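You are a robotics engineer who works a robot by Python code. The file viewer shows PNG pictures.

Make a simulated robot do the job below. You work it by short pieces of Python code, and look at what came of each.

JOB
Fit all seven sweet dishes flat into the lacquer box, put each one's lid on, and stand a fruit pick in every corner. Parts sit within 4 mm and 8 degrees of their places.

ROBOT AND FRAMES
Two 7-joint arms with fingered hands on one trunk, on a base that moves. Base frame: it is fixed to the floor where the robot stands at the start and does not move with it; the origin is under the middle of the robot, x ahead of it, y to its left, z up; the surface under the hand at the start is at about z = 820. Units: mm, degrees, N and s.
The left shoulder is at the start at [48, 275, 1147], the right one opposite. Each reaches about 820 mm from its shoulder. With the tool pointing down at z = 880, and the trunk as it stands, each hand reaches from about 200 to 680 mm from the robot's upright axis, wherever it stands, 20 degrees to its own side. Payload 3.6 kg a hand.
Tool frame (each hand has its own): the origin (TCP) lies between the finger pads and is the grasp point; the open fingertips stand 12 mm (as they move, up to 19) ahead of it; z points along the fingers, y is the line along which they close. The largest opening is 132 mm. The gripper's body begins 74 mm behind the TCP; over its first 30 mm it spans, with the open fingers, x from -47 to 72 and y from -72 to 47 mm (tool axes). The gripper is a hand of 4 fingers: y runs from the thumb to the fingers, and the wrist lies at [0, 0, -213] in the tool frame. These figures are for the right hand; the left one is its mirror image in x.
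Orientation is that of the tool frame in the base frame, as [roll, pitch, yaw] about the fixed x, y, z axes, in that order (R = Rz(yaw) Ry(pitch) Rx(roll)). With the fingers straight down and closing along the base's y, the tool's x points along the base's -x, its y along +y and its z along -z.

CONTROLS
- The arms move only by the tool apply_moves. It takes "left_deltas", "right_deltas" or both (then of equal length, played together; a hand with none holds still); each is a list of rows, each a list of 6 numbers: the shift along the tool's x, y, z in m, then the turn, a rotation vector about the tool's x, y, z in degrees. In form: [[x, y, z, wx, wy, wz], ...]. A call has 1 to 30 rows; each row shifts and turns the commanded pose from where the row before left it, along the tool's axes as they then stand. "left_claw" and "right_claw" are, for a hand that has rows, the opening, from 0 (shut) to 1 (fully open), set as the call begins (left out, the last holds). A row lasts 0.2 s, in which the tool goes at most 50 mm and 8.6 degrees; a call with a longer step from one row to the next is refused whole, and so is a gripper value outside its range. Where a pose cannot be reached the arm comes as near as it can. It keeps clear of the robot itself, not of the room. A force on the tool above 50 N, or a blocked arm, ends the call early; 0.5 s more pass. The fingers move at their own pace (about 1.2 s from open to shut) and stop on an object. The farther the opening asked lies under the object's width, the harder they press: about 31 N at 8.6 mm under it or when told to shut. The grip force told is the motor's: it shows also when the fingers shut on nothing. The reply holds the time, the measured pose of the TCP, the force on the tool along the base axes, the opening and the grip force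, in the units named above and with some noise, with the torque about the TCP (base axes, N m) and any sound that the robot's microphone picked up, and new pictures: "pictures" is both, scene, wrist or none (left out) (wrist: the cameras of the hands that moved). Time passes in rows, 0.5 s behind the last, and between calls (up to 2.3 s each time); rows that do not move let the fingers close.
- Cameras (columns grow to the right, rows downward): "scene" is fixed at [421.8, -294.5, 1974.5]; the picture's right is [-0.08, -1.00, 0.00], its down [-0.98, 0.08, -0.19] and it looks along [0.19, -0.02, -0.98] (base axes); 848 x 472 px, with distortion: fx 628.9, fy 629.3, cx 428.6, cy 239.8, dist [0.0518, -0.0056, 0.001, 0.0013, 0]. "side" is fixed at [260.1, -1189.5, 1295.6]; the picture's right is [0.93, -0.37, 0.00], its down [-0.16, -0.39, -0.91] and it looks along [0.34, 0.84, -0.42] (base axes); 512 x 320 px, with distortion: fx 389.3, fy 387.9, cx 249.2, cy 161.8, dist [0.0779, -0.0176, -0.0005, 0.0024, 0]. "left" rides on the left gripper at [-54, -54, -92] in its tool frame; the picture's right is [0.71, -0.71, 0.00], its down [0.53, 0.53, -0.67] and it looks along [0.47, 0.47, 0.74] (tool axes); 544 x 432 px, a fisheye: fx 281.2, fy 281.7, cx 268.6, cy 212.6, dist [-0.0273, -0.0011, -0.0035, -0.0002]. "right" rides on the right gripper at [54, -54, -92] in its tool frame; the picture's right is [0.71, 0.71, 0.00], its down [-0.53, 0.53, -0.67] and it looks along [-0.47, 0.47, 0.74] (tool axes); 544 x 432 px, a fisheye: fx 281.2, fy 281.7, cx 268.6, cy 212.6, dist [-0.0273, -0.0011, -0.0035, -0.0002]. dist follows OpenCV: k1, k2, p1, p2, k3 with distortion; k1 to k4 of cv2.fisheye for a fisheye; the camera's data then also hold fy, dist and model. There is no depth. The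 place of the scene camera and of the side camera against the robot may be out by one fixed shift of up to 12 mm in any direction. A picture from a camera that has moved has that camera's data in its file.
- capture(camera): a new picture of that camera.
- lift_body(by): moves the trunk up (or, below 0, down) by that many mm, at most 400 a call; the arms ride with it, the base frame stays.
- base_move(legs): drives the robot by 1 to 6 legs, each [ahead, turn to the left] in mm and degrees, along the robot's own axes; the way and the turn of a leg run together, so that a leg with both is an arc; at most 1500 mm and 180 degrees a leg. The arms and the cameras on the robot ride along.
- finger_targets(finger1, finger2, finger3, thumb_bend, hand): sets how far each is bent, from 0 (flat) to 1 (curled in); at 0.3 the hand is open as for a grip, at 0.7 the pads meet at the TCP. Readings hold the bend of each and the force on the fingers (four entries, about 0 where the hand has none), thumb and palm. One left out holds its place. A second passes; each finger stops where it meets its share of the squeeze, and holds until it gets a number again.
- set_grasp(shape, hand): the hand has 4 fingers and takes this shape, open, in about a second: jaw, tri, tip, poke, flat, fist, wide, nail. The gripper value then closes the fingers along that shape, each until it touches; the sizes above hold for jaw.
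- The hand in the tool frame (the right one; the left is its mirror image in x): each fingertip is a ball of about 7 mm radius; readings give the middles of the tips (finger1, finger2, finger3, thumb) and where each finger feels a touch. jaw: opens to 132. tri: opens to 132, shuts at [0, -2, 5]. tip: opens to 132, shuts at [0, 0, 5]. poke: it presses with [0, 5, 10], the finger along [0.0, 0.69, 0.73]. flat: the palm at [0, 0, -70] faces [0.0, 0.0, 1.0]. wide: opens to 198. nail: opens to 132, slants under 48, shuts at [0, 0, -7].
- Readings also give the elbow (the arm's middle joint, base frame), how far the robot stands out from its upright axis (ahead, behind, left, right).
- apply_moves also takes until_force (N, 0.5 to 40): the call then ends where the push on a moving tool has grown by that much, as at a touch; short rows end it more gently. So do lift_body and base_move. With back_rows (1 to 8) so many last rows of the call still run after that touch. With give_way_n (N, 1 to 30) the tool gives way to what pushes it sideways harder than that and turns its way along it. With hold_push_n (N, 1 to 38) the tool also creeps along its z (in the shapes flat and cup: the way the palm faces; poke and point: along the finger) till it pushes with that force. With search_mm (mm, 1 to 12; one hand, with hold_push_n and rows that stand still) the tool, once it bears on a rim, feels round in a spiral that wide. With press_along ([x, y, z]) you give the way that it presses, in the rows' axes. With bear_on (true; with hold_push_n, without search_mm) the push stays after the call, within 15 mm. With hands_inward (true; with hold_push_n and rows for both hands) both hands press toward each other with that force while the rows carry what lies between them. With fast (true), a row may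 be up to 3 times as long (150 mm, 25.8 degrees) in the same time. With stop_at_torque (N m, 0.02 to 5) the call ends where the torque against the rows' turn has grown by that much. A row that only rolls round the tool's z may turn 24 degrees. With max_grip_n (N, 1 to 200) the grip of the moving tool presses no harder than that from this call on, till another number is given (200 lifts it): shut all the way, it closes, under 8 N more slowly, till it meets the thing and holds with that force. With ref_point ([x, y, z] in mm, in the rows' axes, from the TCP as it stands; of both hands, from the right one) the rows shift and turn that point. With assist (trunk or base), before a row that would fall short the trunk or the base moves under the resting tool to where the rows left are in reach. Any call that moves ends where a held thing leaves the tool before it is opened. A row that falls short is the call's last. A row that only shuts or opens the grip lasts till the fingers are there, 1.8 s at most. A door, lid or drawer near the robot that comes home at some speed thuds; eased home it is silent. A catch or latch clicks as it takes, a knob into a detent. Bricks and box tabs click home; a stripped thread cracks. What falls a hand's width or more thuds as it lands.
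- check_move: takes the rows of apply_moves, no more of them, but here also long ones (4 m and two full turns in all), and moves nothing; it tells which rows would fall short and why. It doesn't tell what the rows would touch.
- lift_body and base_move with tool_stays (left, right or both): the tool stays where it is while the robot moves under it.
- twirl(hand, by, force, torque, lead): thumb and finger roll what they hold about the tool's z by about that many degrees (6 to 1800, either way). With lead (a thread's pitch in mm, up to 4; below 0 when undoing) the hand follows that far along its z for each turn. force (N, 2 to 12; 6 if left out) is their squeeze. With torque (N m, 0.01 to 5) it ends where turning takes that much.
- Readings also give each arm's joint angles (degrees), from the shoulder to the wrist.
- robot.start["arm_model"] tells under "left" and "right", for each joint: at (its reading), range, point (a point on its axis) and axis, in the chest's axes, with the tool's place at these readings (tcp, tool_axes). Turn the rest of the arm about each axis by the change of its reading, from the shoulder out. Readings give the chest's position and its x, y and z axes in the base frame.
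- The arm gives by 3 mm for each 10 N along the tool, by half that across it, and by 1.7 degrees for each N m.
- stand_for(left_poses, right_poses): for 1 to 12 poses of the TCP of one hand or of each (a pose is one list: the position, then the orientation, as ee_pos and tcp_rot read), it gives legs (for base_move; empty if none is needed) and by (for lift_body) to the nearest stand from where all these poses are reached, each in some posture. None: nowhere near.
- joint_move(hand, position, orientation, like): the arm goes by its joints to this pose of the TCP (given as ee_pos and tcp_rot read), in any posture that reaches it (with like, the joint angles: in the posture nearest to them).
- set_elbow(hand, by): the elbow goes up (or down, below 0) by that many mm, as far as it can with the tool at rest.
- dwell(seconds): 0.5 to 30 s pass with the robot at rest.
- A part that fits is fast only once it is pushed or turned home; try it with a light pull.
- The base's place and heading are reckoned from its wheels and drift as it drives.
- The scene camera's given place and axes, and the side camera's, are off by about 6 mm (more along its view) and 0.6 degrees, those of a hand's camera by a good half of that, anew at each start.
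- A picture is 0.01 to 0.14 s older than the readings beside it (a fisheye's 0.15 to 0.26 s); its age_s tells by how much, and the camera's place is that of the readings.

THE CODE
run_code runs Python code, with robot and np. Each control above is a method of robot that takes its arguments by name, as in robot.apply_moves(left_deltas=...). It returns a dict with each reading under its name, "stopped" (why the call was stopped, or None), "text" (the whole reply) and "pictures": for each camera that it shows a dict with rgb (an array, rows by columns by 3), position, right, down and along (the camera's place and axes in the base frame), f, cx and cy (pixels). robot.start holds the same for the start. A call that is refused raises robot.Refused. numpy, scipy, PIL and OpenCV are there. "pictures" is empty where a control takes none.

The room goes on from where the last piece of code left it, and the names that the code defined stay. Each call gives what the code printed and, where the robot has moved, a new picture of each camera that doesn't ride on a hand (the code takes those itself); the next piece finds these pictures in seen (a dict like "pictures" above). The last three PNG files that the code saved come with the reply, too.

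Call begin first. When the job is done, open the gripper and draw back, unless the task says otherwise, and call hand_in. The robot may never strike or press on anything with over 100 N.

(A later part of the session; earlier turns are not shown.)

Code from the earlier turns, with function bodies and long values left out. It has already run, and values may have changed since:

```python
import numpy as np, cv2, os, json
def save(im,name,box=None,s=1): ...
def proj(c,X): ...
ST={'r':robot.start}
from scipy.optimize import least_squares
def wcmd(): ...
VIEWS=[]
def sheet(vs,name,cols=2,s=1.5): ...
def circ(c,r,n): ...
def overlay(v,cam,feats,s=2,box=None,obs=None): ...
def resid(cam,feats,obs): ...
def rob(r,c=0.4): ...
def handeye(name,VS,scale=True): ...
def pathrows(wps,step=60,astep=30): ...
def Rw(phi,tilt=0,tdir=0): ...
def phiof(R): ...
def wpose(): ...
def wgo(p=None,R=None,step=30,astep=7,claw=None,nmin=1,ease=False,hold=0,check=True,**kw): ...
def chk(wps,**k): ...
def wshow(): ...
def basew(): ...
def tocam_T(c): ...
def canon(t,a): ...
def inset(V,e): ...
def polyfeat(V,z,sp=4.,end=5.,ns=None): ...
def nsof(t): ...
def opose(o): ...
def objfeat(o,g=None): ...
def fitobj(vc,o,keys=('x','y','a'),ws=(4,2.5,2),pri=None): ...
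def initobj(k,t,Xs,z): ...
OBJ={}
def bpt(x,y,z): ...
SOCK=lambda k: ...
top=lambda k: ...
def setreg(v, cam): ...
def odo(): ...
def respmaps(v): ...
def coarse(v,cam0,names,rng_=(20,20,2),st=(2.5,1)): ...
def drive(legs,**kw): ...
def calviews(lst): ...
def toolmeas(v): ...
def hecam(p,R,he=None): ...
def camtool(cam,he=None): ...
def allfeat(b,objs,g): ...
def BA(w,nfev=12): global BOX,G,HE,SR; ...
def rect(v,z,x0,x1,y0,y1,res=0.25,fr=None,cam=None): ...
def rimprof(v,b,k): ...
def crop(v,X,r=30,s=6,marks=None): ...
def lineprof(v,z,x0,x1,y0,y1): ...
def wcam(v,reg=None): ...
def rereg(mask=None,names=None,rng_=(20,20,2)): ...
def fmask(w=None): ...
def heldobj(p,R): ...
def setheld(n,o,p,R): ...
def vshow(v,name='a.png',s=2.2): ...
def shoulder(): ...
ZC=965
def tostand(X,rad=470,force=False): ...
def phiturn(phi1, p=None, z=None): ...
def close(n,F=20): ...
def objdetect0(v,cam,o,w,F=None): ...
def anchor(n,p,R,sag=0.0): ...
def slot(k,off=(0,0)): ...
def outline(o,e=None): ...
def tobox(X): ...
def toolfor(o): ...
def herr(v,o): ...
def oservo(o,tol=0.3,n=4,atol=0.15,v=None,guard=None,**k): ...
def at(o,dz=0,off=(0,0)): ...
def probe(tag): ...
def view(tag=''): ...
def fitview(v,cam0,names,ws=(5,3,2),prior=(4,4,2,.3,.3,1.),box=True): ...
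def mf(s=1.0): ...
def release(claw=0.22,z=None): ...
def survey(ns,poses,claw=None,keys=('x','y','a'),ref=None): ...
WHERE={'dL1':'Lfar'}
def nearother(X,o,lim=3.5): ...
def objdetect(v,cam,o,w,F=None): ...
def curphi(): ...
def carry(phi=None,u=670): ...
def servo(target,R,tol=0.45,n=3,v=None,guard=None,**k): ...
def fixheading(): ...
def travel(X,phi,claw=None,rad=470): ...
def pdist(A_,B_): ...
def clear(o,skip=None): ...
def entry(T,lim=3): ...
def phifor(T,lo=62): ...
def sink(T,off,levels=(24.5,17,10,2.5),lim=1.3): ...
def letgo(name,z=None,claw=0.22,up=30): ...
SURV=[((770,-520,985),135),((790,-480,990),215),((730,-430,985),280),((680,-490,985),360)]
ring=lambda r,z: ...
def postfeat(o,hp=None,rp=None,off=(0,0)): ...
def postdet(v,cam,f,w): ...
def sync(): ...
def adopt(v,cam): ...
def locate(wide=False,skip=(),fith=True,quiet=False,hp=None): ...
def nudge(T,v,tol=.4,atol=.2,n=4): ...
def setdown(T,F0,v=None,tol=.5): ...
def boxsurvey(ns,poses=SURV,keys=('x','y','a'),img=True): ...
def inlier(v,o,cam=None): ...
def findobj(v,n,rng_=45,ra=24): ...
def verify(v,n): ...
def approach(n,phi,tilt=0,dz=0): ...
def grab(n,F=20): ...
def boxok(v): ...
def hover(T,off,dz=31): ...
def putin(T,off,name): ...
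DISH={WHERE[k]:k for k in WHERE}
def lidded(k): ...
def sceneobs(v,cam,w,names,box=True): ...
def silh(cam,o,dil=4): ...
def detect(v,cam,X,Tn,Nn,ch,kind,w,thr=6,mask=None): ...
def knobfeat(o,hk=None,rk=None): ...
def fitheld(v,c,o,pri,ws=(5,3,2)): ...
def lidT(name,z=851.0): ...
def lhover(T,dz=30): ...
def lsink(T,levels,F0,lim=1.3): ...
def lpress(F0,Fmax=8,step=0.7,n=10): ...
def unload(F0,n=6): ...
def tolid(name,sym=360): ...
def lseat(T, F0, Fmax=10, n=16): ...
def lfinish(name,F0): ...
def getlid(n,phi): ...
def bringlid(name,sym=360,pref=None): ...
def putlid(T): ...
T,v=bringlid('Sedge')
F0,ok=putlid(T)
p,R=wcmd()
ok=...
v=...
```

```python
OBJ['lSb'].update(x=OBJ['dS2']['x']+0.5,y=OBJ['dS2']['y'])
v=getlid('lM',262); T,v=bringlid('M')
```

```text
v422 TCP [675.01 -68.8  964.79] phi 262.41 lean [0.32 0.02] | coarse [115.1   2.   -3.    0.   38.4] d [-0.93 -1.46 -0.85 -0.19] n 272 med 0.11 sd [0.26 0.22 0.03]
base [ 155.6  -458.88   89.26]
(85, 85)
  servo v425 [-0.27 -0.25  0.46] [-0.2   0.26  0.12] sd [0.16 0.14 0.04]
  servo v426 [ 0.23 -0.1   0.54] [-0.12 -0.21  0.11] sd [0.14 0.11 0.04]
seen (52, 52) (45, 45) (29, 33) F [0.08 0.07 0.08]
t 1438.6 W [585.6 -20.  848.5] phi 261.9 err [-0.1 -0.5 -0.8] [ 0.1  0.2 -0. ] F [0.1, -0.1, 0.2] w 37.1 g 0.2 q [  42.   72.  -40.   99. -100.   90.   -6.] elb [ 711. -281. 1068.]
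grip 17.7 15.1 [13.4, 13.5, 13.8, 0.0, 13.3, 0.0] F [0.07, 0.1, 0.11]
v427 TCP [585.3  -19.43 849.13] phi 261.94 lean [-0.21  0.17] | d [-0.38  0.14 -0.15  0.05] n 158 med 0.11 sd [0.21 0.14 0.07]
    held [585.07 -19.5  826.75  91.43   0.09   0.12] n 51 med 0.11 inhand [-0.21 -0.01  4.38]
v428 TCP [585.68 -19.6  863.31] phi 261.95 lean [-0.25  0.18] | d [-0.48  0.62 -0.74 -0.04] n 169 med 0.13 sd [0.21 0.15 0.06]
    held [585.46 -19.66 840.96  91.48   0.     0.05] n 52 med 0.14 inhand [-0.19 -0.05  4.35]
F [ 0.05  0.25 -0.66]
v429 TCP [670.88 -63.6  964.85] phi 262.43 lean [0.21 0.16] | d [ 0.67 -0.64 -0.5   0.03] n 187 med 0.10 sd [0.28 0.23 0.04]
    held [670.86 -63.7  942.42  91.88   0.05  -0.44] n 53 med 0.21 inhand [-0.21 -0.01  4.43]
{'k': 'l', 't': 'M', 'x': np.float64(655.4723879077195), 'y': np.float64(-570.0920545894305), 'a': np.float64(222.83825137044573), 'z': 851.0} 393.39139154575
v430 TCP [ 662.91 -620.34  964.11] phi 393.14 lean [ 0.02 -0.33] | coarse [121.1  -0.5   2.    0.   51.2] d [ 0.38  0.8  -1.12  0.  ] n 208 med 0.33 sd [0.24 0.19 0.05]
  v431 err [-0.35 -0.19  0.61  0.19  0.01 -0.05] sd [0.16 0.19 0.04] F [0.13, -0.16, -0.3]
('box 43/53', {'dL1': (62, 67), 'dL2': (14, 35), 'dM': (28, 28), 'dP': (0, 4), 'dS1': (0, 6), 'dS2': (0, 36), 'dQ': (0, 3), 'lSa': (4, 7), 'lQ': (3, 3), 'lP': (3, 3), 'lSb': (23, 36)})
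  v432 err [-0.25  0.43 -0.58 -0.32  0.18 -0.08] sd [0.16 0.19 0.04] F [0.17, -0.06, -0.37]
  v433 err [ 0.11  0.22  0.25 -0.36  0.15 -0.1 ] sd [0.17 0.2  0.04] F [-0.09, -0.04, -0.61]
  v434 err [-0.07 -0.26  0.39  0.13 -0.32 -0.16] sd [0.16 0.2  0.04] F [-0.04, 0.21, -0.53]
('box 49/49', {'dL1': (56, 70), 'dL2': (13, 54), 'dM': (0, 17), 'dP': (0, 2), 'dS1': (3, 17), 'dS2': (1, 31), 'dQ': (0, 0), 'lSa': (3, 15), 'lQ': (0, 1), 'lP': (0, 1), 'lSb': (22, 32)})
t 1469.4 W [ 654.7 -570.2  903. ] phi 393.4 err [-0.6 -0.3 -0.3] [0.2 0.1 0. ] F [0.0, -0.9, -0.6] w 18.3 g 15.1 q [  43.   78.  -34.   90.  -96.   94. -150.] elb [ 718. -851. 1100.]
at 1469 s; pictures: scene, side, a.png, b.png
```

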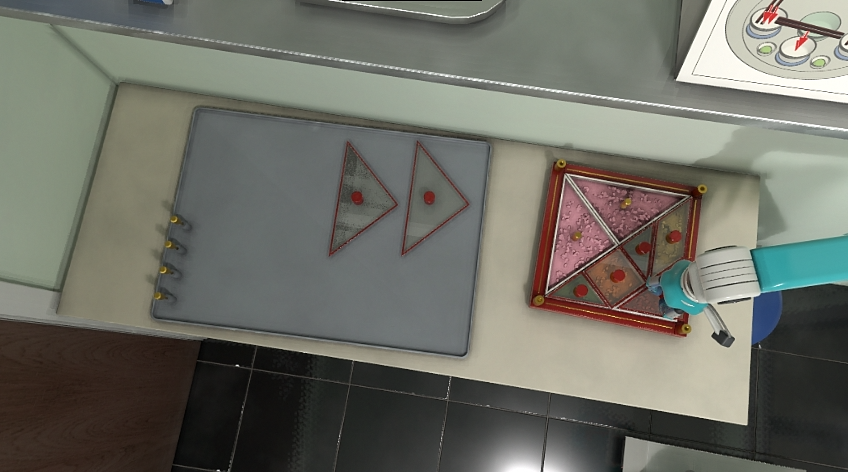

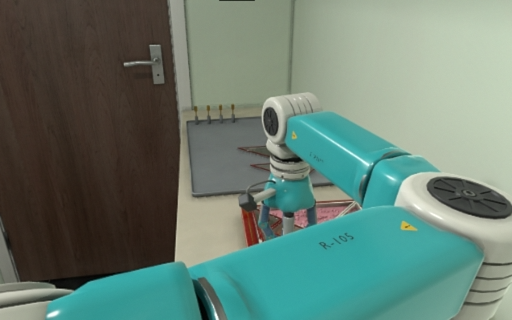

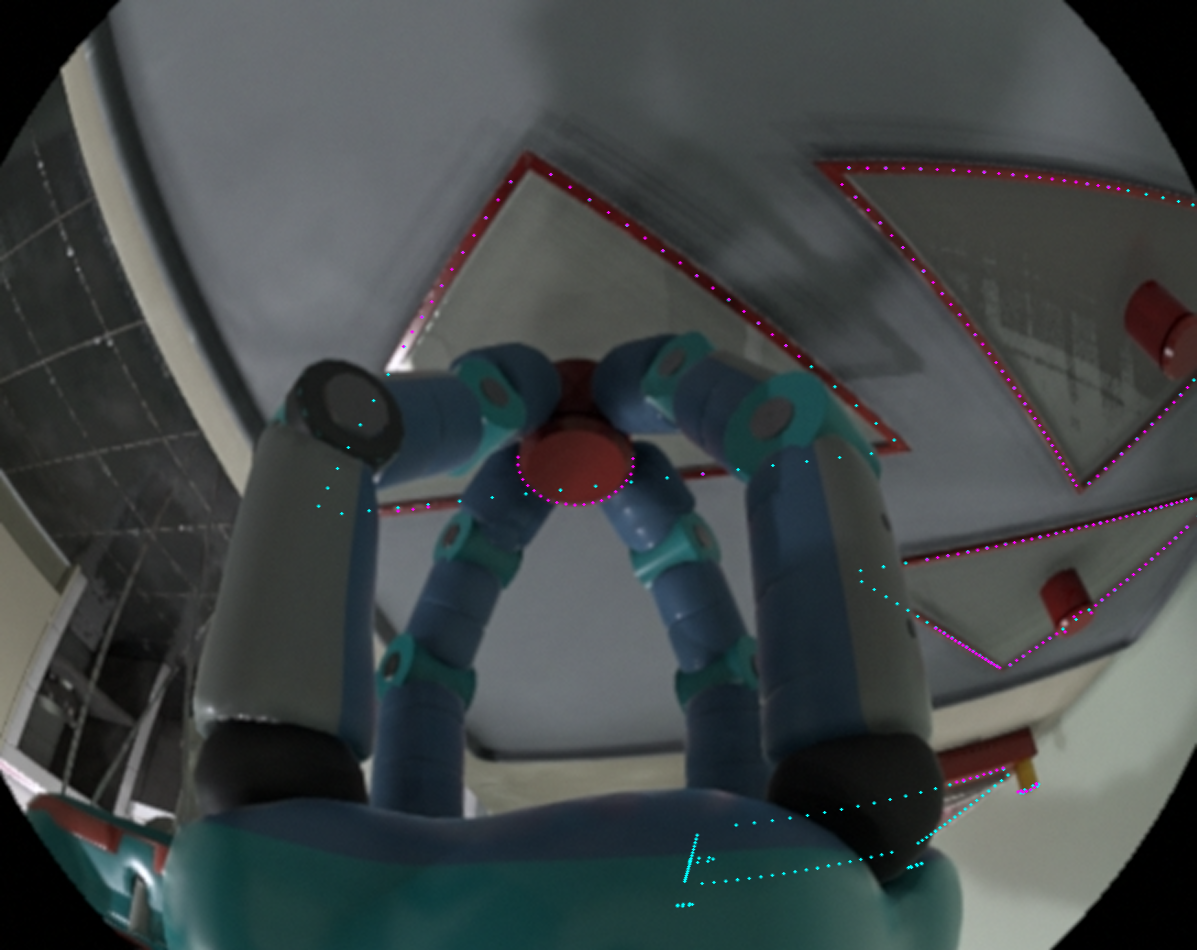

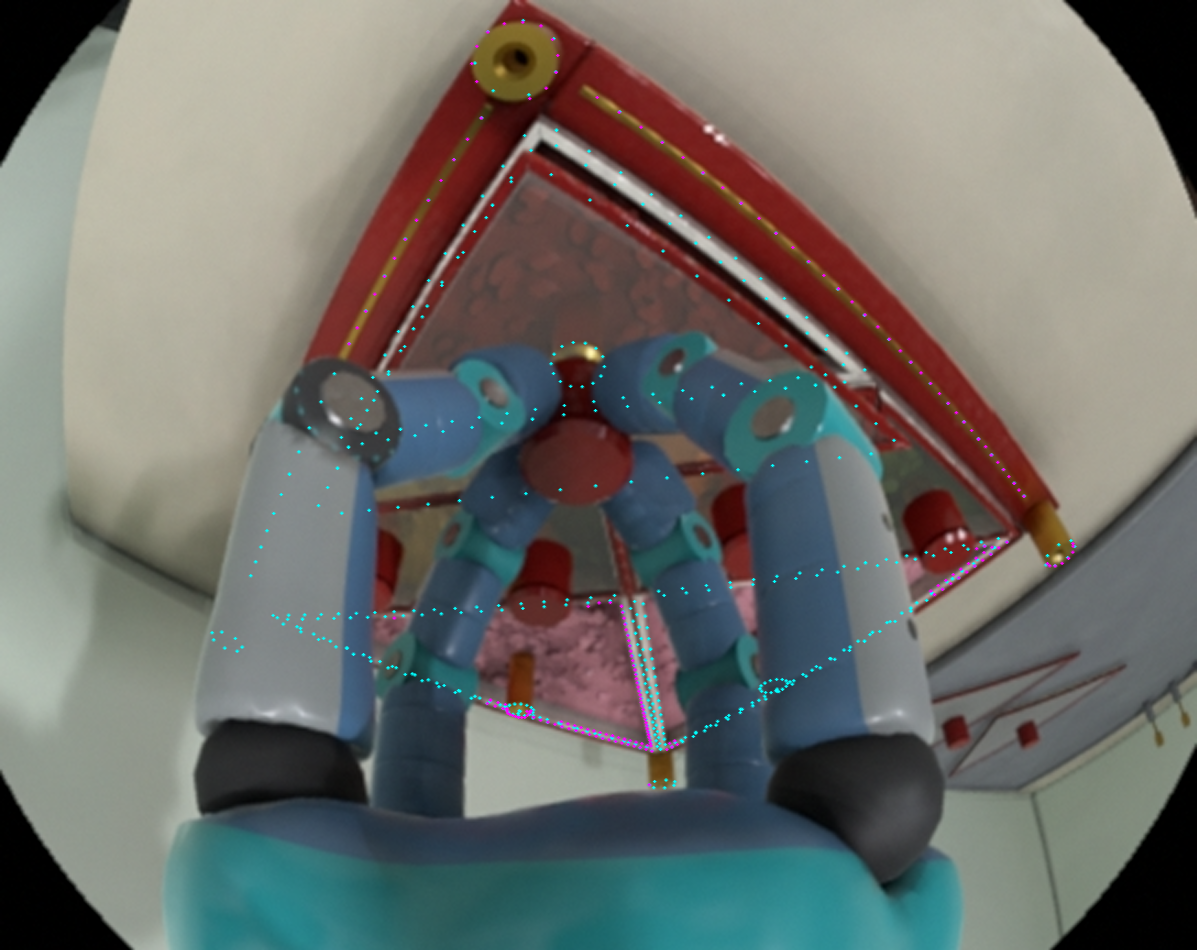

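```python
SV=v
def lsink(T,levels,F0,lim=1.2):
    for dz in levels:
        for tr in range(3):
            wgo(*toolfor(at(T,dz)),step=2.0,until_force=3); ok=ST['ok']; v=locate(quiet=True,fith=False); F=mf(); d=F-F0; e=herr(v,at(T,dz)); print('  dz',dz,'err',e,'dF',d,'z %.2f'%v['ho']['z'])
            l=np.linalg.norm(d[:2])
            if ok and np.linalg.norm(d)<=lim: break
            if l>0.9 and d[2]<1.5 and tr<2:
                T['x']+=0.5*d[0]/l; T['y']+=0.5*d[1]/l; print('   give way'); continue
            print('CONTACT'); return v,False
    return v,True
F0,ok=putlid(T)
if ok:
    v=lfinish('M',F0); wgo(claw=1.0,hold=6); v=locate(); save(v['rgb'],'b.png',s=2)
save(crop(SV,SOCK('NR'),r=30,s=12,marks=[circ(SOCK('NR'),r,24)[0] for r in (2.5,4,8)]),'c.png')
```

```text
dz 24.5 err [-0.03 -0.36 -0.36  0.14 -0.33 -0.15] dF [ 0.04 -0.08  0.09] z 875.86
  dz 21 err [ 0.14  0.06 -0.33  0.14  0.25  0.42] dF [ 0.1   0.11 -0.01] z 872.33
  dz 15 err [-0.36 -0.23 -0.27 -0.36  0.27 -0.06] dF [-0.06 -0.08 -0.21] z 866.27
  dz 8 err [-0.41 -0.48 -0.49  0.12 -0.05 -0.14] dF [-0.08  0.23 -0.13] z 859.49
  dz 5.2 err [-0.25  0.03 -0.13  0.07 -0.14 -0.14] dF [ 0.57  0.2  -0.09] z 856.33
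  z 856.35 err [-0.25  0.05  0.07 -0.15 -0.14] dF [0.44 0.07 0.01] 
  z 855.07 err [-0.12 -0.14 -0.24 -0.15  0.14] dF [ 0.23 -0.09 -0.12] 
  z 853.42 err [ 0.02 -0.17 -0.25 -0.08  0.12] dF [ 0.5   0.4  -0.19] 
  z 852.13 err [-0.07 -0.6  -0.23 -0.09  0.04] dF [ 0.52 -0.59  0.34] 
  z 851.75 err [-0.01 -0.06  0.25  0.35  0.22] dF [0.75 1.27 2.52] 
  z 851.50 err [-0.15  0.01  0.24  0.26  0.24] dF [0.4  1.23 5.52] 
  z 851.48 err [ 0.03 -0.01  0.3   0.17  0.3 ] dF [2.47 0.54 7.28] 
  z 851.04 err [-0.12 -0.07  0.26  0.14  0.27] dF [1.12 0.3  9.06] 
True
t 1500.1 W [ 655.2 -570.2  873.2] phi 393.1 err [-0.  -0.3  0.1] [0. 0. 0.] F [0.8, 0.0, 8.9] w 18.6 g 15.0 q [  41.   76.  -36.   89.  -98.   92. -151.] elb [ 711. -854. 1086.]
  unloaded [ 0.11 -0.49  0.92]
v449 TCP [ 654.5  -571.82  964.33] phi 393.11 lean [ 0.19 -0.56] | d [ 1.14  0.13  0.02 -0.04] n 222 med 0.30 sd [0.22 0.25 0.04]
lM vs dish 0.24167007474727598 0.15304972526166694 -0.2298510279395316 ('box 53/53', {'dL1': (68, 80), 'dL2': (12, 30), 'dM': (0, 61), 'dP': (0, 34), 'dS1': (5, 44), 'dS2': (3, 5), 'dQ': (0, 29), 'lSa': (27, 44), 'lQ': (16, 30), 'lP': (32, 33), 'lSb': (2, 7), 'lM': (58, 58)})
v450 TCP [ 654.61 -572.06  964.16] phi 393.10 lean [ 0.18 -0.57] | d [ 0.07 -0.12 -0.28 -0.01] n 316 med 0.26 sd [0.21 0.23 0.03]
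at 1515 s; pictures: scene, side, a.png, b.png, c.png
```

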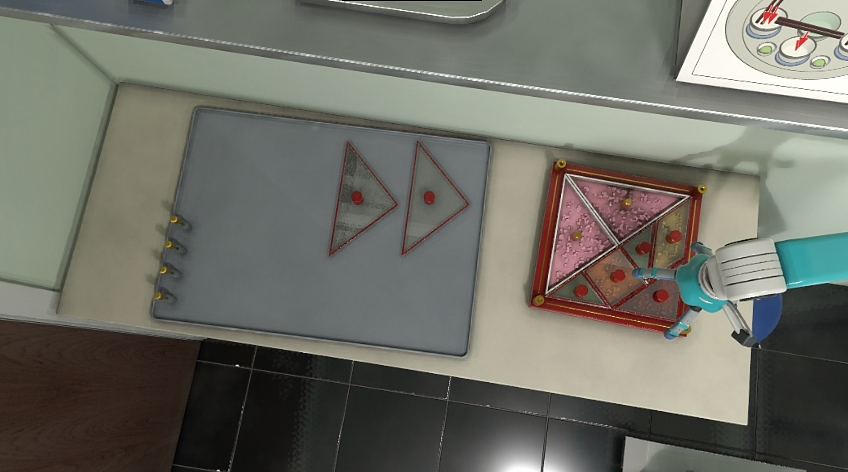

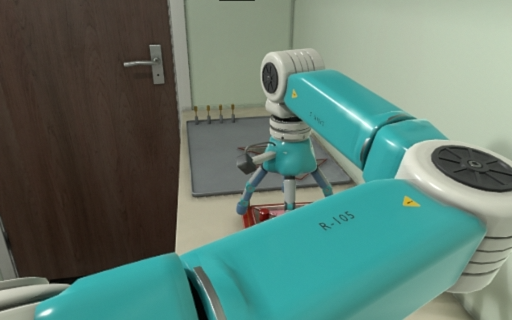

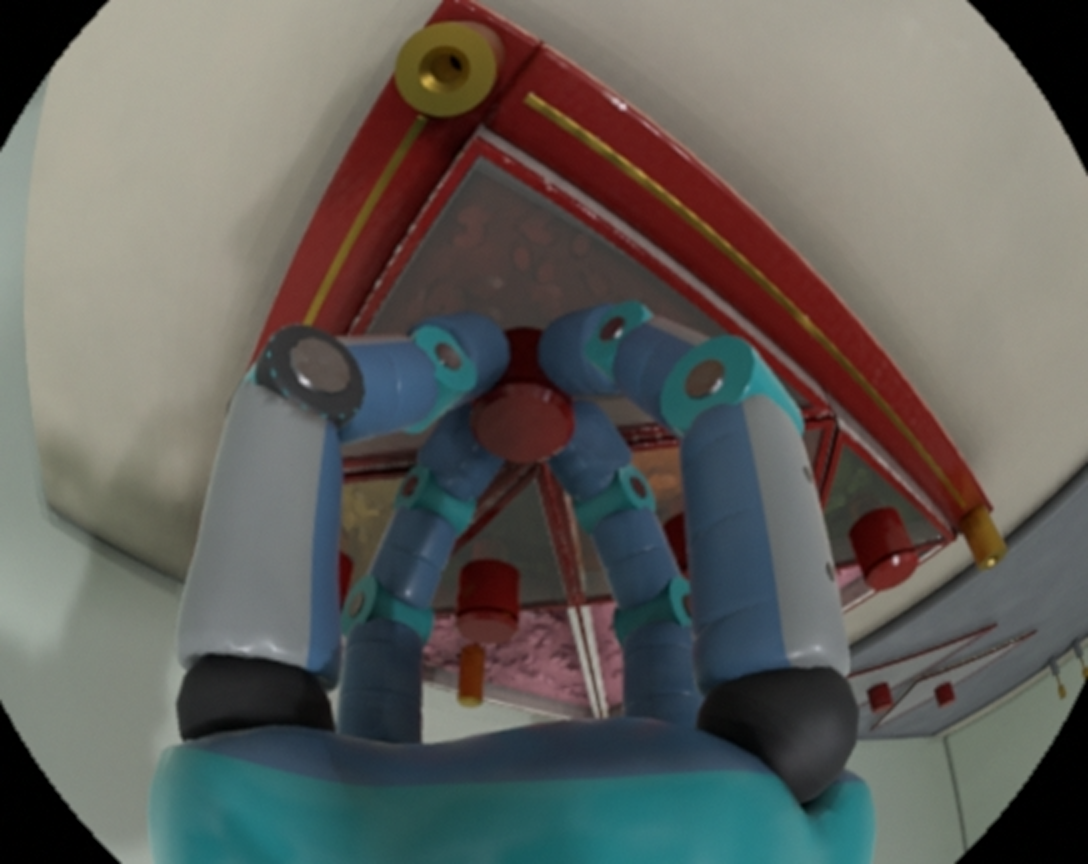

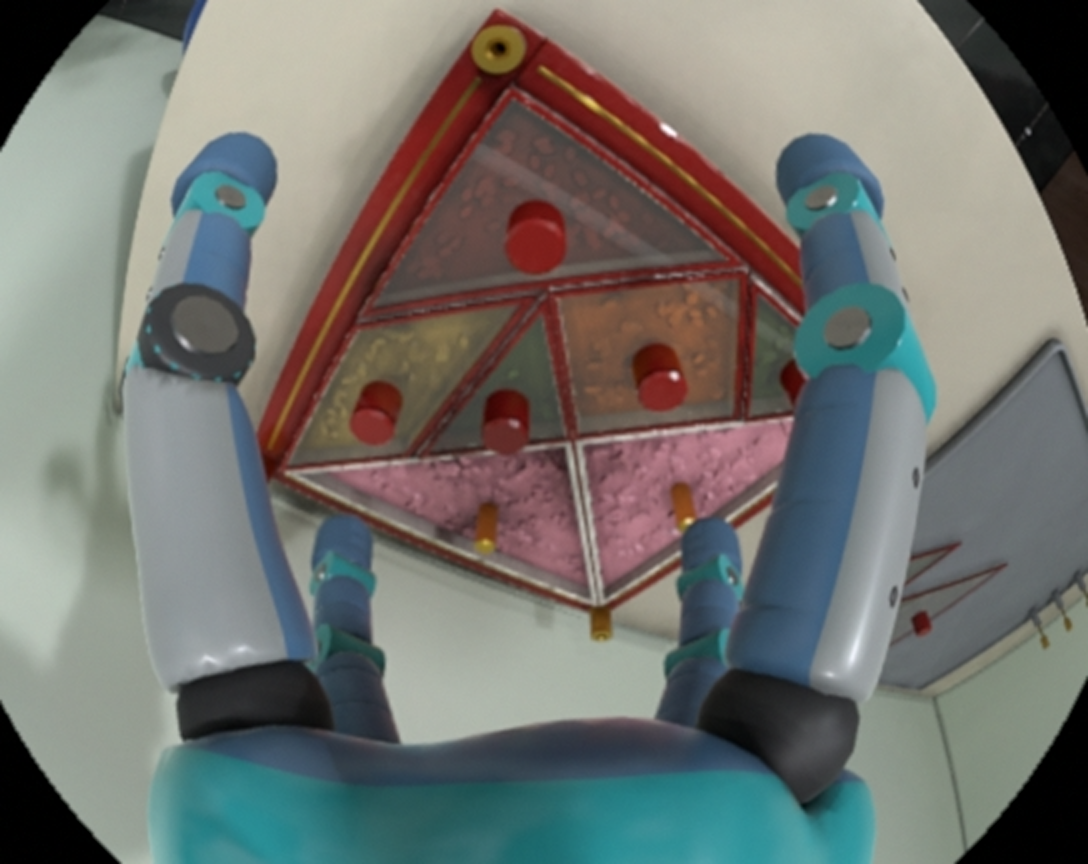

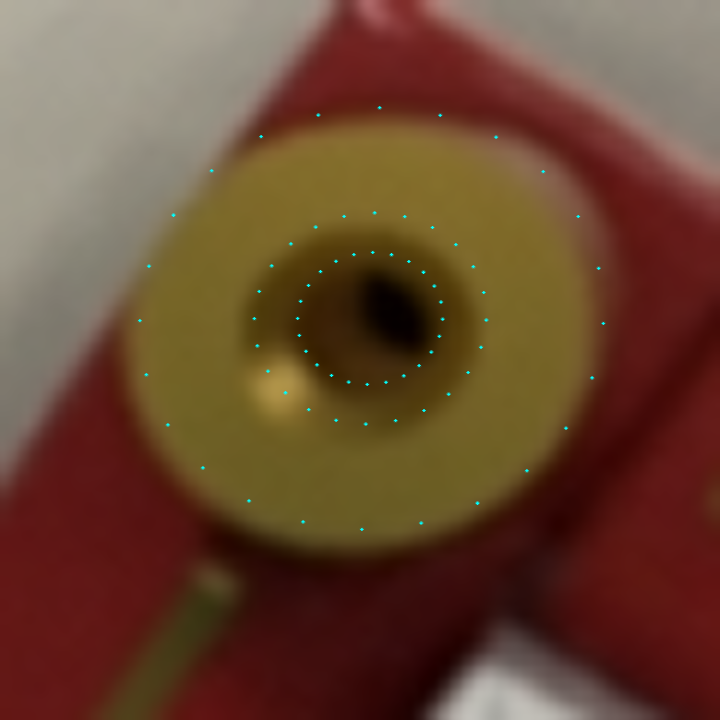

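```python
v=getlid('lLb',91.6); T,v=bringlid('Lfar')
```

```text
v451 TCP [678.14   2.23 965.27] phi 451.90 lean [ 0.13 -0.14] | coarse [49.3 -0.5 -3.   0.   7. ] d [-0.19  0.34 -0.57 -0.04] n 120 med 0.04 sd [0.33 0.33 0.05]
base [ 155.1  -393.11   89.13]
(120, 120)
  servo v453 [0.03 0.42 0.59] [-0.33  0.01  0.22] sd [0.2  0.18 0.07]
  servo v454 [ 0.2  -0.24  0.73] [-0.28  0.06  0.23] sd [0.16 0.15 0.06]
seen (70, 70) (71, 71) (52, 52) F [-0.1  -0.03  0.2 ]
t 1543.8 W [752.7 -11.5 850. ] phi 451.4 err [-0.9 -0.4  0.8] [ 0.2 -0.  -0.1] F [-0.8, -0.7, -0.2] w 37.2 g 0.0 q [ 24.  90. -33.  88. -88.  77. 138.] elb [ 744. -296. 1124.]
grip 15.6 15.4 [12.8, 13.9, 13.2, 0.0, 14.4, 0.1] F [-0.1, 0.11, 0.01]
v455 TCP [753.44 -10.94 849.81] phi 451.37 lean [0.08 0.32] | d [0. 0. 0. 0.] n 0 med nan sd [1.5 1.5 0.3]
    held [752.65 -10.31 827.48 -88.48   0.2   -0.  ] n 100 med 0.08 inhand [0.15 0.95 4.34]
v456 TCP [753.81 -10.65 863.84] phi 451.31 lean [0.06 0.28] | d [0. 0. 0. 0.] n 0 med nan sd [1.5 1.5 0.3]
    held [752.97 -10.06 841.38 -88.53   0.     0.09] n 102 med 0.08 inhand [0.15 0.98 4.46]
F [-0.05 -0.01 -0.56]
v457 TCP [670.56  -0.09 966.27] phi 451.29 lean [-0.33 -0.36] | d [0. 0. 0. 0.] n 0 med nan sd [1.5 1.5 0.3]
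    held [669.5    0.23 943.79 -88.63  -0.73   0.52] n 102 med 0.07 inhand [0.18 1.02 4.48]
{'k': 'l', 't': 'L', 'x': np.float64(814.4720063802939), 'y': np.float64(-497.73456810638095), 'a': np.float64(-182.12601711770532), 'z': 851.0} 357.7928744884281
v458 TCP [ 663.96 -414.15  964.91] phi 357.77 lean [ 0.05 -0.03] | coarse [186.6  -0.5   4.5   0.   87.9] d [ 0.36 -0.56 -0.08  0.25] n 262 med 0.11 sd [0.19 0.14 0.02]
  v459 err [-0.4   0.71  0.29  0.05  0.37  0.18] sd [0.21 0.21 0.04] F [0.23, 0.26, -0.28]
  v460 err [ 0.23 -0.7   0.55  0.03 -0.14  0.08] sd [0.21 0.2  0.05] F [0.09, 0.34, -0.82]
('box 0/0', {'dL1': (1, 1), 'dL2': (62, 62), 'dM': (0, 4), 'dP': (0, 64), 'dS1': (0, 31), 'dS2': (0, 0), 'dQ': (0, 0), 'lSa': (12, 14), 'lQ': (0, 0), 'lP': (31, 46), 'lSb': (0, 0), 'lM': (0, 6)})
  v461 err [ 0.48 -0.4   1.14  0.07 -0.21  0.09] sd [0.17 0.19 0.04] F [0.03, -0.09, -0.25]
  v462 err [ 0.42 -0.53  0.63  0.06 -0.05 -0.42] sd [0.18 0.2  0.04] F [-0.33, -0.44, -0.53]
  v463 err [-0.2  -0.19  0.76  0.05 -0.15  0.03] sd [0.17 0.19 0.04] F [-0.22, 0.28, -0.65]
('box 0/0', {'dL1': (1, 1), 'dL2': (62, 62), 'dM': (0, 0), 'dP': (0, 62), 'dS1': (0, 31), 'dS2': (0, 0), 'dQ': (0, 0), 'lSa': (20, 29), 'lQ': (0, 0), 'lP': (49, 49), 'lSb': (0, 0), 'lM': (0, 0)})
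t 1580.9 W [ 814.  -499.7  902. ] phi 357.7 err [ 0.1 -1.2 -1.1] [ 0.   0.1 -0. ] F [-0.8, -0.2, -1.0] w 15.6 g 14.9 q [   4.  112.  -30.   88.  -65.   66. -145.] elb [ 728. -753. 1228.]
at 1581 s; pictures: scene, side, a.png, b.png
```

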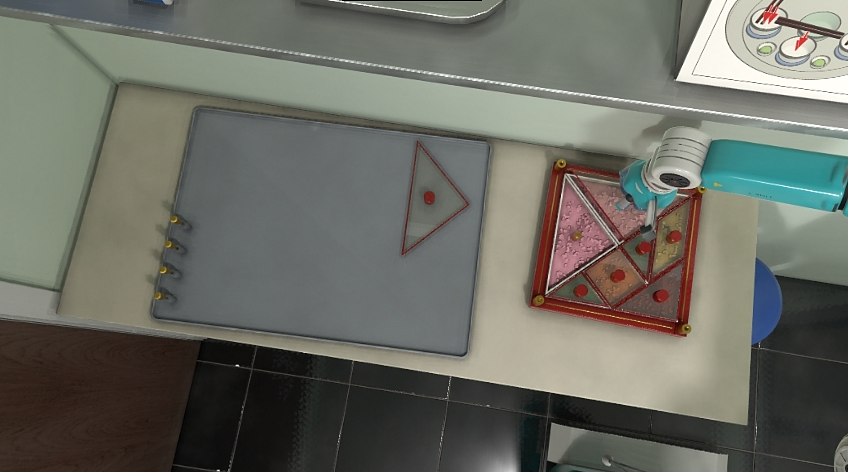

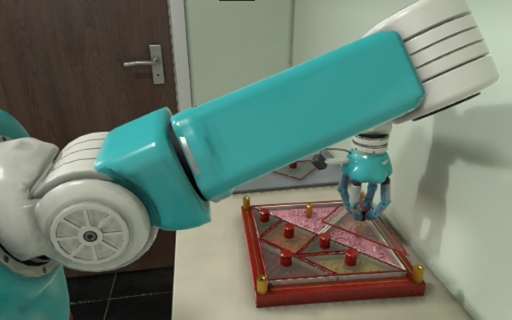

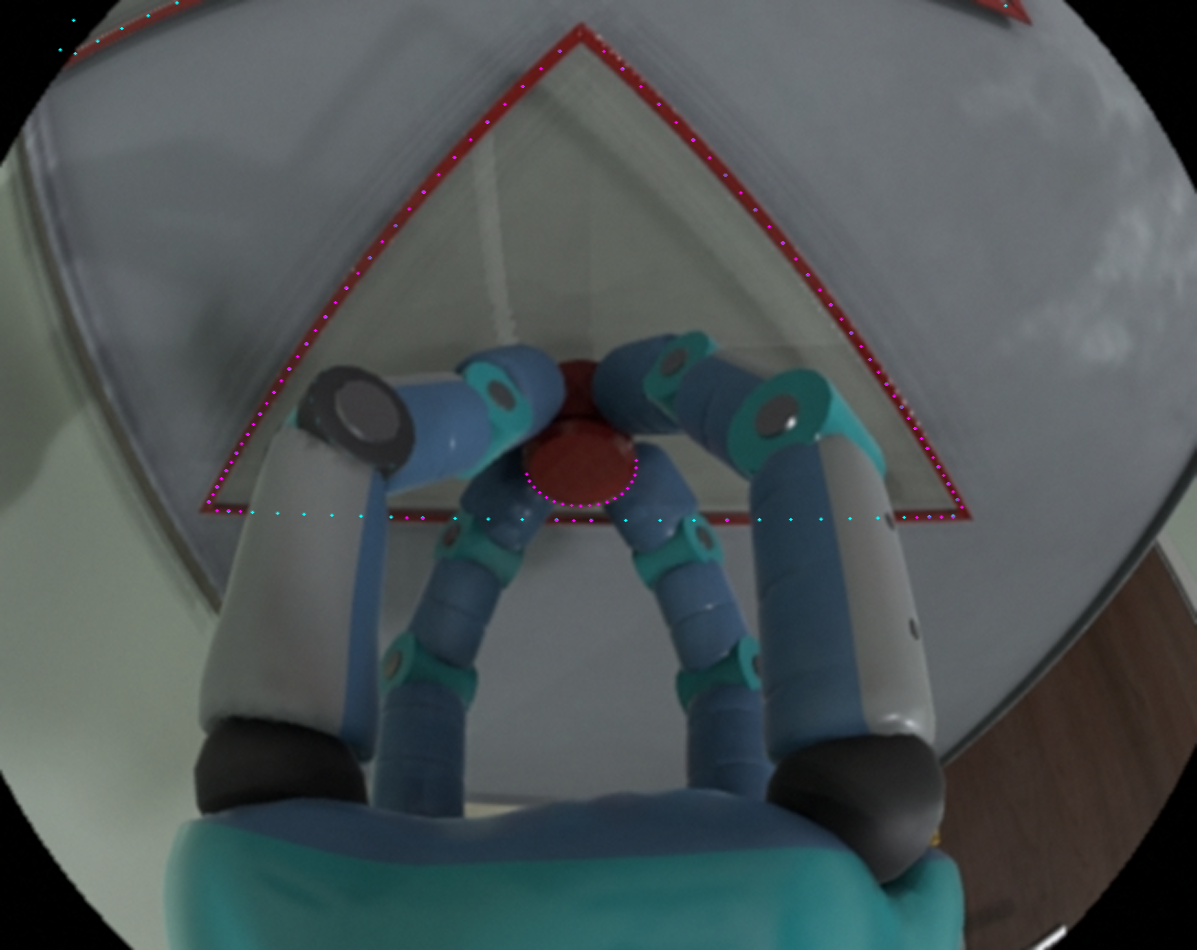

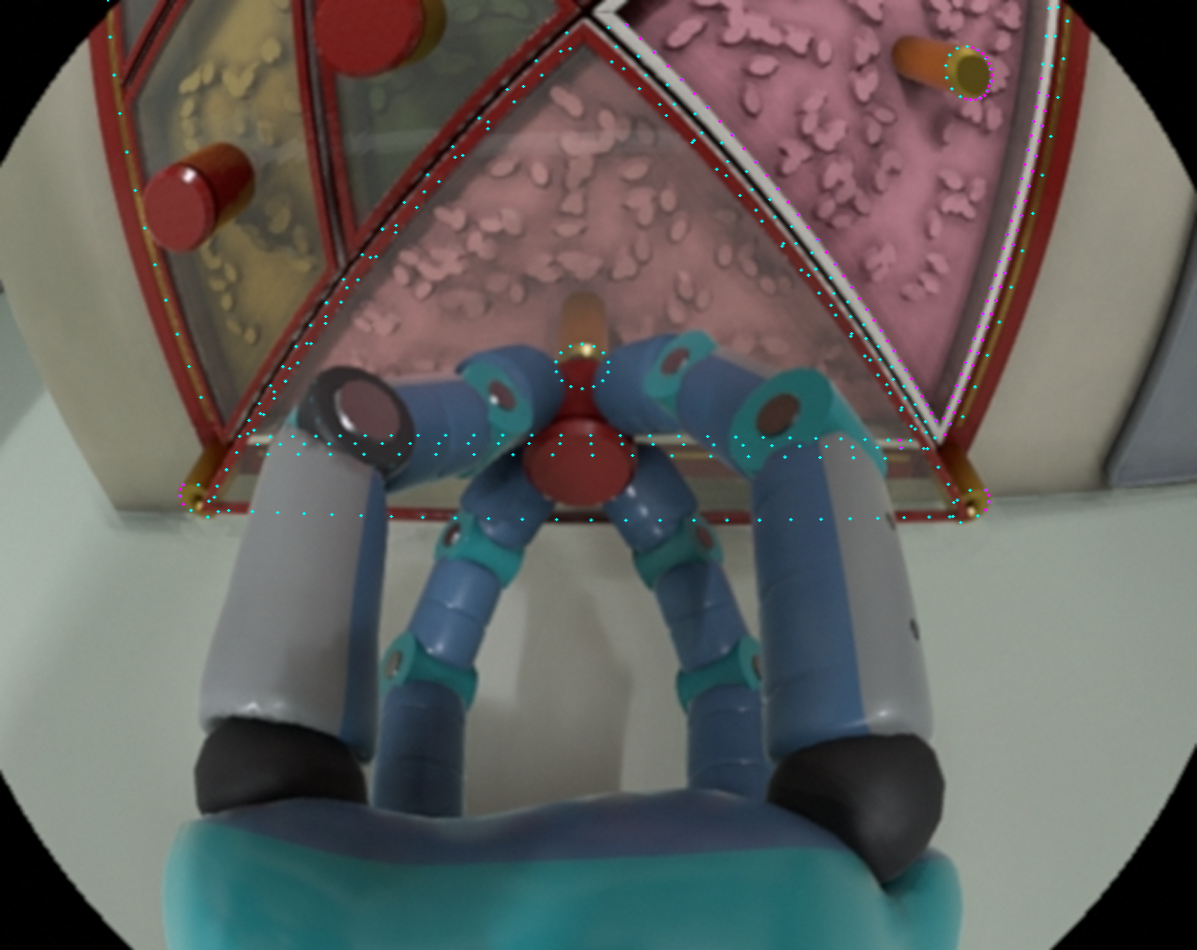

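```python
F0,ok=putlid(T)
if ok:
    v=lfinish('Lfar',F0); wgo((760,-497,ZC),ease=True); wgo(claw=1.0,hold=6); v=locate(); save(v['rgb'],'b.png',s=2)
```

```text
dz 24.5 err [-0.08 -0.17  0.22  0.03 -0.12  0.02] dF [0.1  0.09 0.41] z 875.28
  dz 21 err [-0.05 -0.98 -0.41  0.03 -0.09  0.03] dF [-0.15  0.14 -0.14] z 872.41
  dz 15 err [ 0.    0.67 -0.62  0.02 -0.09  0.02] dF [0.29 0.28 0.  ] z 866.62
  dz 8 err [-0.49 -0.05 -0.92  0.01 -0.09  0.03] dF [-0.12  0.27 -0.08] z 859.92
  dz 5.2 err [ 0.23  0.07 -0.76  0.03 -0.09  0.02] dF [-0.2   0.39  0.23] z 856.96
  z 856.91 err [ 0.15  0.09  0.03 -0.08  0.02] dF [-0.13  0.11  0.11] 
  z 855.27 err [ 0.31  0.66  0.03 -0.14  0.02] dF [-0.23  0.25 -0.23] 
  z 853.74 err [0.21 0.2  0.05 0.36 0.17] dF [ 0.03 -0.06 -0.11] 
  z 852.13 err [ 0.2  -0.06  0.04  0.01 -0.39] dF [-0.01  0.17 -0.21] 
  z 851.71 err [-0.08  0.13  0.02 -0.01  0.08] dF [-0.2   0.68  3.25] 
  z 851.37 err [-0.07  0.01  0.03  0.05  0.14] dF [-0.27 -0.77  6.09] 
  z 851.21 err [-0.04 -0.07  0.03  0.03  0.2 ] dF [-0.43 -1.31  7.92] 
  z 850.97 err [-0.16 -0.08  0.03 -0.09  0.26] dF [-0.66 -0.52  9.48] 
True
t 1611.5 W [ 814.4 -499.3  873.5] phi 357.8 err [ 0.6 -0.8  1.2] [-0.  -0.1  0. ] F [-0.3, 0.2, 9.4] w 15.6 g 15.0 q [   5.  107.  -30.   88.  -70.   65. -144.] elb [ 736. -752. 1202.]
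  unloaded [-0.13  0.11  0.58]
v478 TCP [ 813.73 -497.96  965.67] phi 357.79 lean [ 0.44 -0.22] | d [ 0.    0.24 -0.27 -0.01] n 176 med 0.06 sd [0.26 0.26 0.05]
lLb vs dish -0.49193893326435045 0.4015978412991217 -0.03731815584265519 ('box 51/51', {'dL1': (0, 84), 'dL2': (65, 65), 'dM': (0, 4), 'dP': (0, 63), 'dS1': (0, 31), 'dS2': (0, 0), 'dQ': (0, 0), 'lSa': (31, 31), 'lQ': (0, 0), 'lP': (52, 61), 'lSb': (0, 0), 'lM': (3, 6), 'lLb': (78, 78)})
v479 TCP [ 760.46 -497.56  963.73] phi 357.79 lean [ 0.43 -0.15] | d [ 1.12 -1.39  0.09  0.02] n 161 med 0.07 sd [0.23 0.19 0.03]
at 1628 s; pictures: scene, side, a.png, b.png
```

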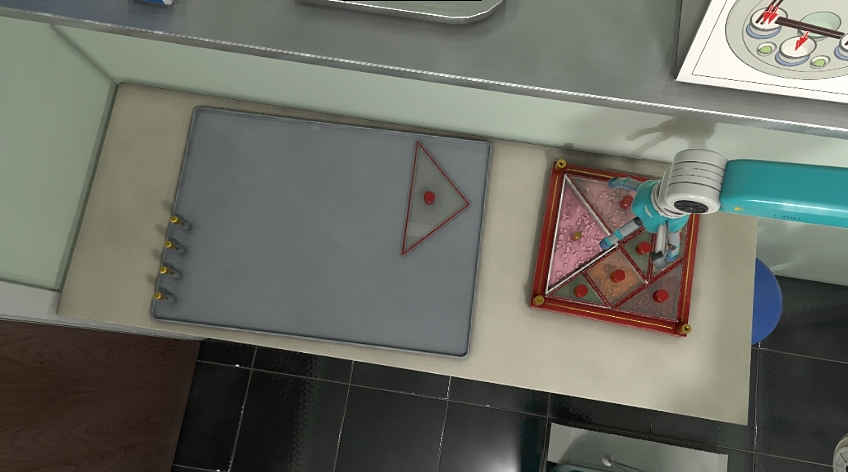

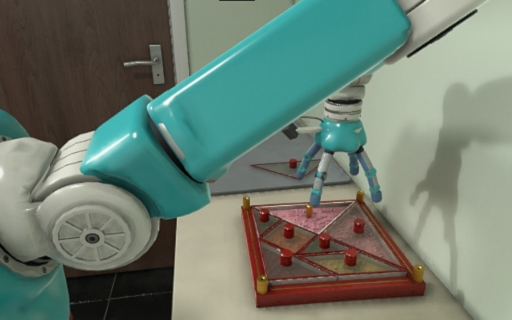

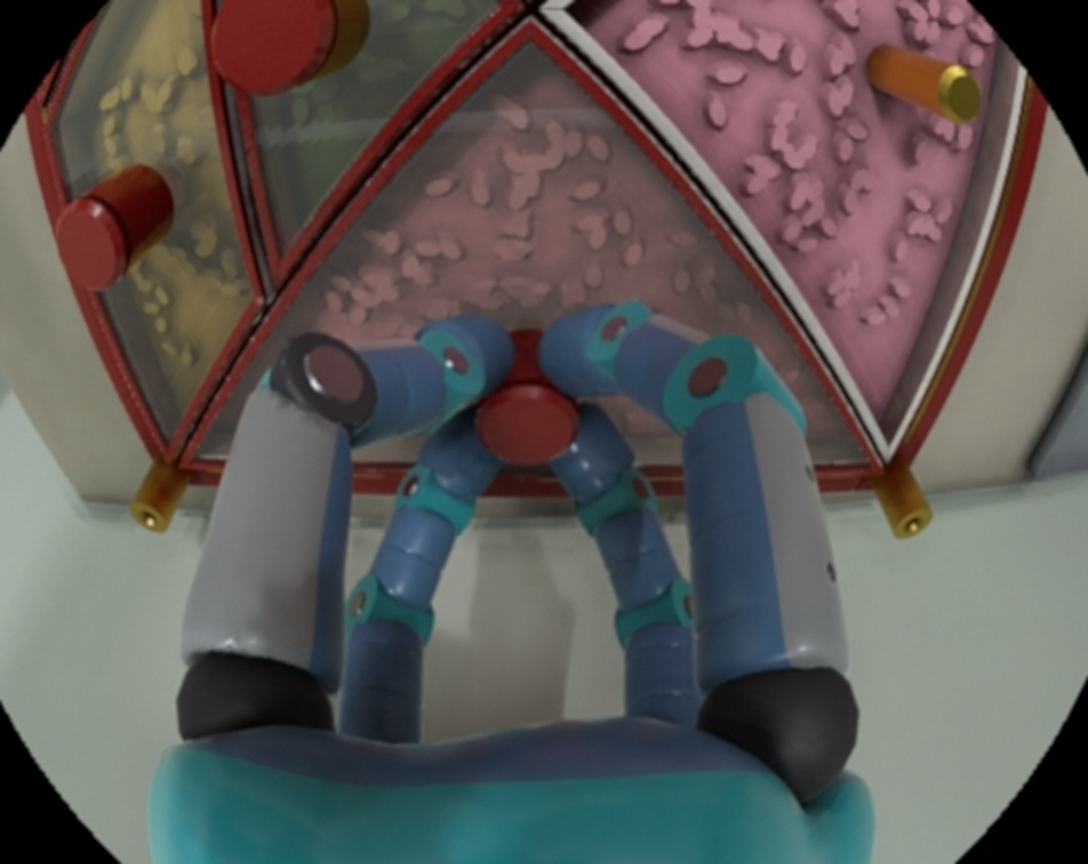

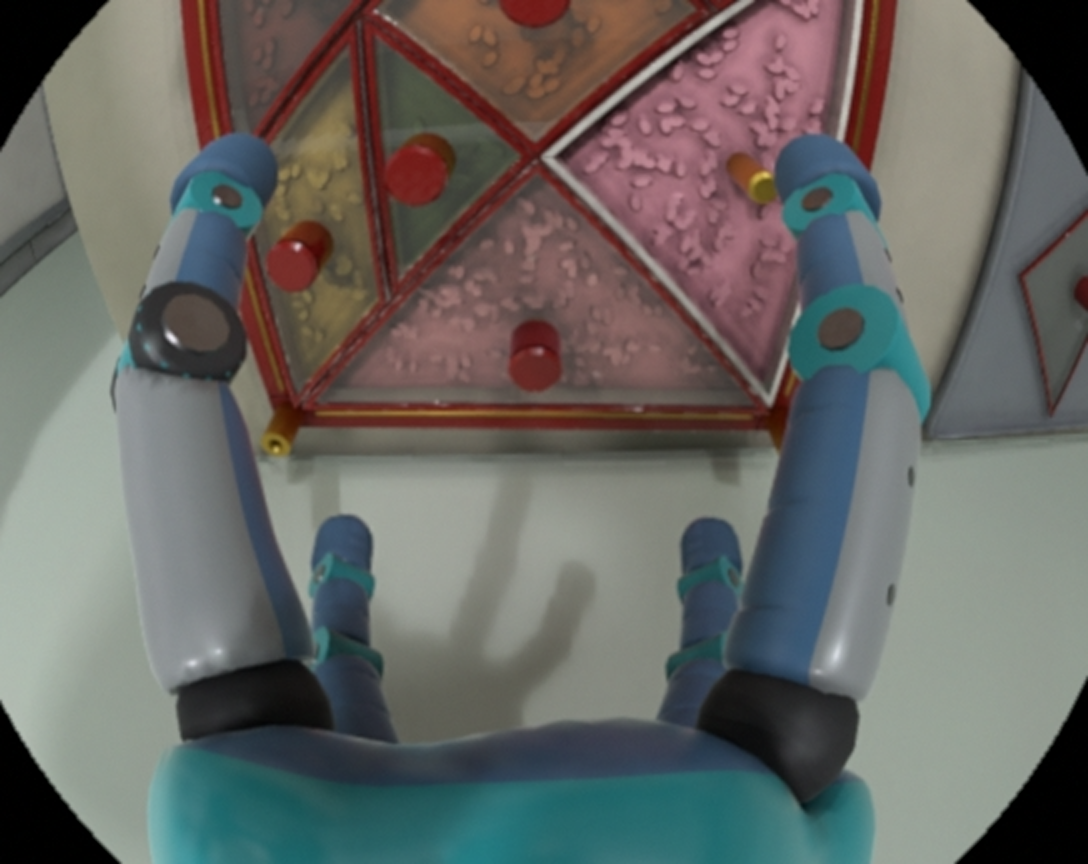

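```python
carry()
if tostand((740,-450)): locate(wide=True,quiet=True)
BV=[]
for p,ph in SURV[::-1]:
    phiturn(ph,p); BV.append(locate())
def knobdet(v,cam,o,w,thr=5):
    f=knobfeat(o); q,n,ok,b=detect(v,cam,*f,w,thr=thr); d=cam['position']-f[0]
    ok&=(d*f[2]).sum(1)/np.linalg.norm(d[:,:2],axis=1)<0.05; return q,n,ok,b
def fitlid(vs,o,keys=('x','y','z','a','rx','ry'),ws=(2.5,2,1.5)):
    o0=dict(o); x=np.zeros(len(keys)); mk=lambda x:{**o0,**{k:o0.get(k,0)+x[i] for i,k in enumerate(keys)}}
    ft=lambda o:objfeat(o)+[knobfeat(o)]
    for w in ws:
        OB=[objdetect(v,v['cam'],mk(x),w)+[knobdet(v,v['cam'],mk(x),w+1)] for v in vs]
        fun=lambda x:np.concatenate([rob(resid(v['cam'],ft(mk(x)),ob),0.4)/0.5 for v,ob in zip(vs,OB)]+[x/10])
        x=least_squares(fun,x).x
    return mk(x),OB,np.concatenate([resid(v['cam'],ft(mk(x)),ob) for v,ob in zip(vs,OB)])
def fitknob(vs,o,keys=('x','y','z')):
    o0=dict(o); x=np.zeros(len(keys)); mk=lambda x:{**o0,**{k:o0.get(k,0)+x[i] for i,k in enumerate(keys)}}
    for w in (3,2):
        OB=[[knobdet(v,v['cam'],mk(x),w)] for v in vs]
        fun=lambda x:np.concatenate([rob(resid(v['cam'],[knobfeat(mk(x))],ob),0.4)/0.5 for v,ob in zip(vs,OB)]+[x/10])
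        x=least_squares(fun,x).x
    return mk(x),OB,np.concatenate([resid(v['cam'],[knobfeat(mk(x))],ob) for v,ob in zip(vs,OB)])
KN={}
for n in [k for k in WHERE if k[0]=='l']:
    d=OBJ[DISH[WHERE[n]]]; o,OB,r=fitlid(BV,OBJ[n]); k,OB2,r2=fitknob(BV,OBJ[n]); KN[n]=k
    print(n,'rim+knob',np.array([o['x']-d['x'],o['y']-d['y'],o['z'],(o['a']-d['a']+45)%90-45,o['rx'],o['ry']]),len(r),'med %.2f'%np.median(abs(r)),'| knob',np.array([k['x']-d['x'],k['y']-d['y'],k['z']]),len(r2),'med %.2f'%np.median(abs(r2)))
sheet([overlay(v,v['cam'],[knobfeat(KN[n])[0][::2] for n in KN],s=1.6) for v in BV],'b.png',s=1)
```

```text
v480 TCP [ 680.66 -490.5   985.95] phi 359.99 lean [-0.01  0.09] | d [-0.71  0.64 -0.46 -0.07] n 374 med 0.10 sd [0.19 0.16 0.02]
v481 TCP [ 729.72 -429.67  984.58] phi 280.17 lean [ 0.05 -0.01] | d [ 0.19  0.85  0.14 -0.05] n 246 med 0.09 sd [0.26 0.2  0.03]
v482 TCP [ 789.25 -480.09  989.82] phi 215.14 lean [-0.14 -0.24] | d [ 0.33 -0.55  0.5   0.14] n 131 med 0.09 sd [0.29 0.3  0.05]
v483 TCP [ 770.28 -520.25  984.51] phi 135.12 lean [-0.04  0.09] | d [-1.1  -0.73  0.35  0.03] n 204 med 0.23 sd [0.33 0.31 0.05]
lSa rim+knob [ -0.78   0.99 851.84   0.34   0.18  -0.21] 288 med 0.19 | knob [ -0.98   0.97 851.52] 70 med 0.24
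lQ rim+knob [  0.1   -0.54 852.1    0.38   0.23  -0.04] 330 med 0.16 | knob [ -0.19  -0.58 851.69] 78 med 0.15
lP rim+knob [ -0.2   -0.47 851.8   -0.19   0.02  -0.02] 361 med 0.15 | knob [ -0.31  -0.46 851.69] 75 med 0.18
lSb rim+knob [  0.45  -0.67 852.16   1.05  -0.19  -0.2 ] 259 med 0.20 | knob [  0.15  -0.77 851.81] 63 med 0.16
lM rim+knob [ -0.85  -0.23 852.26  -0.14  -0.05   0.31] 305 med 0.16 | knob [ -0.78  -0.11 851.38] 61 med 0.23
lLb rim+knob [ -0.39   0.51 852.04  -0.04   0.03  -0.31] 452 med 0.18 | knob [ -0.76   0.34 851.14] 73 med 0.19
at 1645 s; pictures: scene, side, b.png
```

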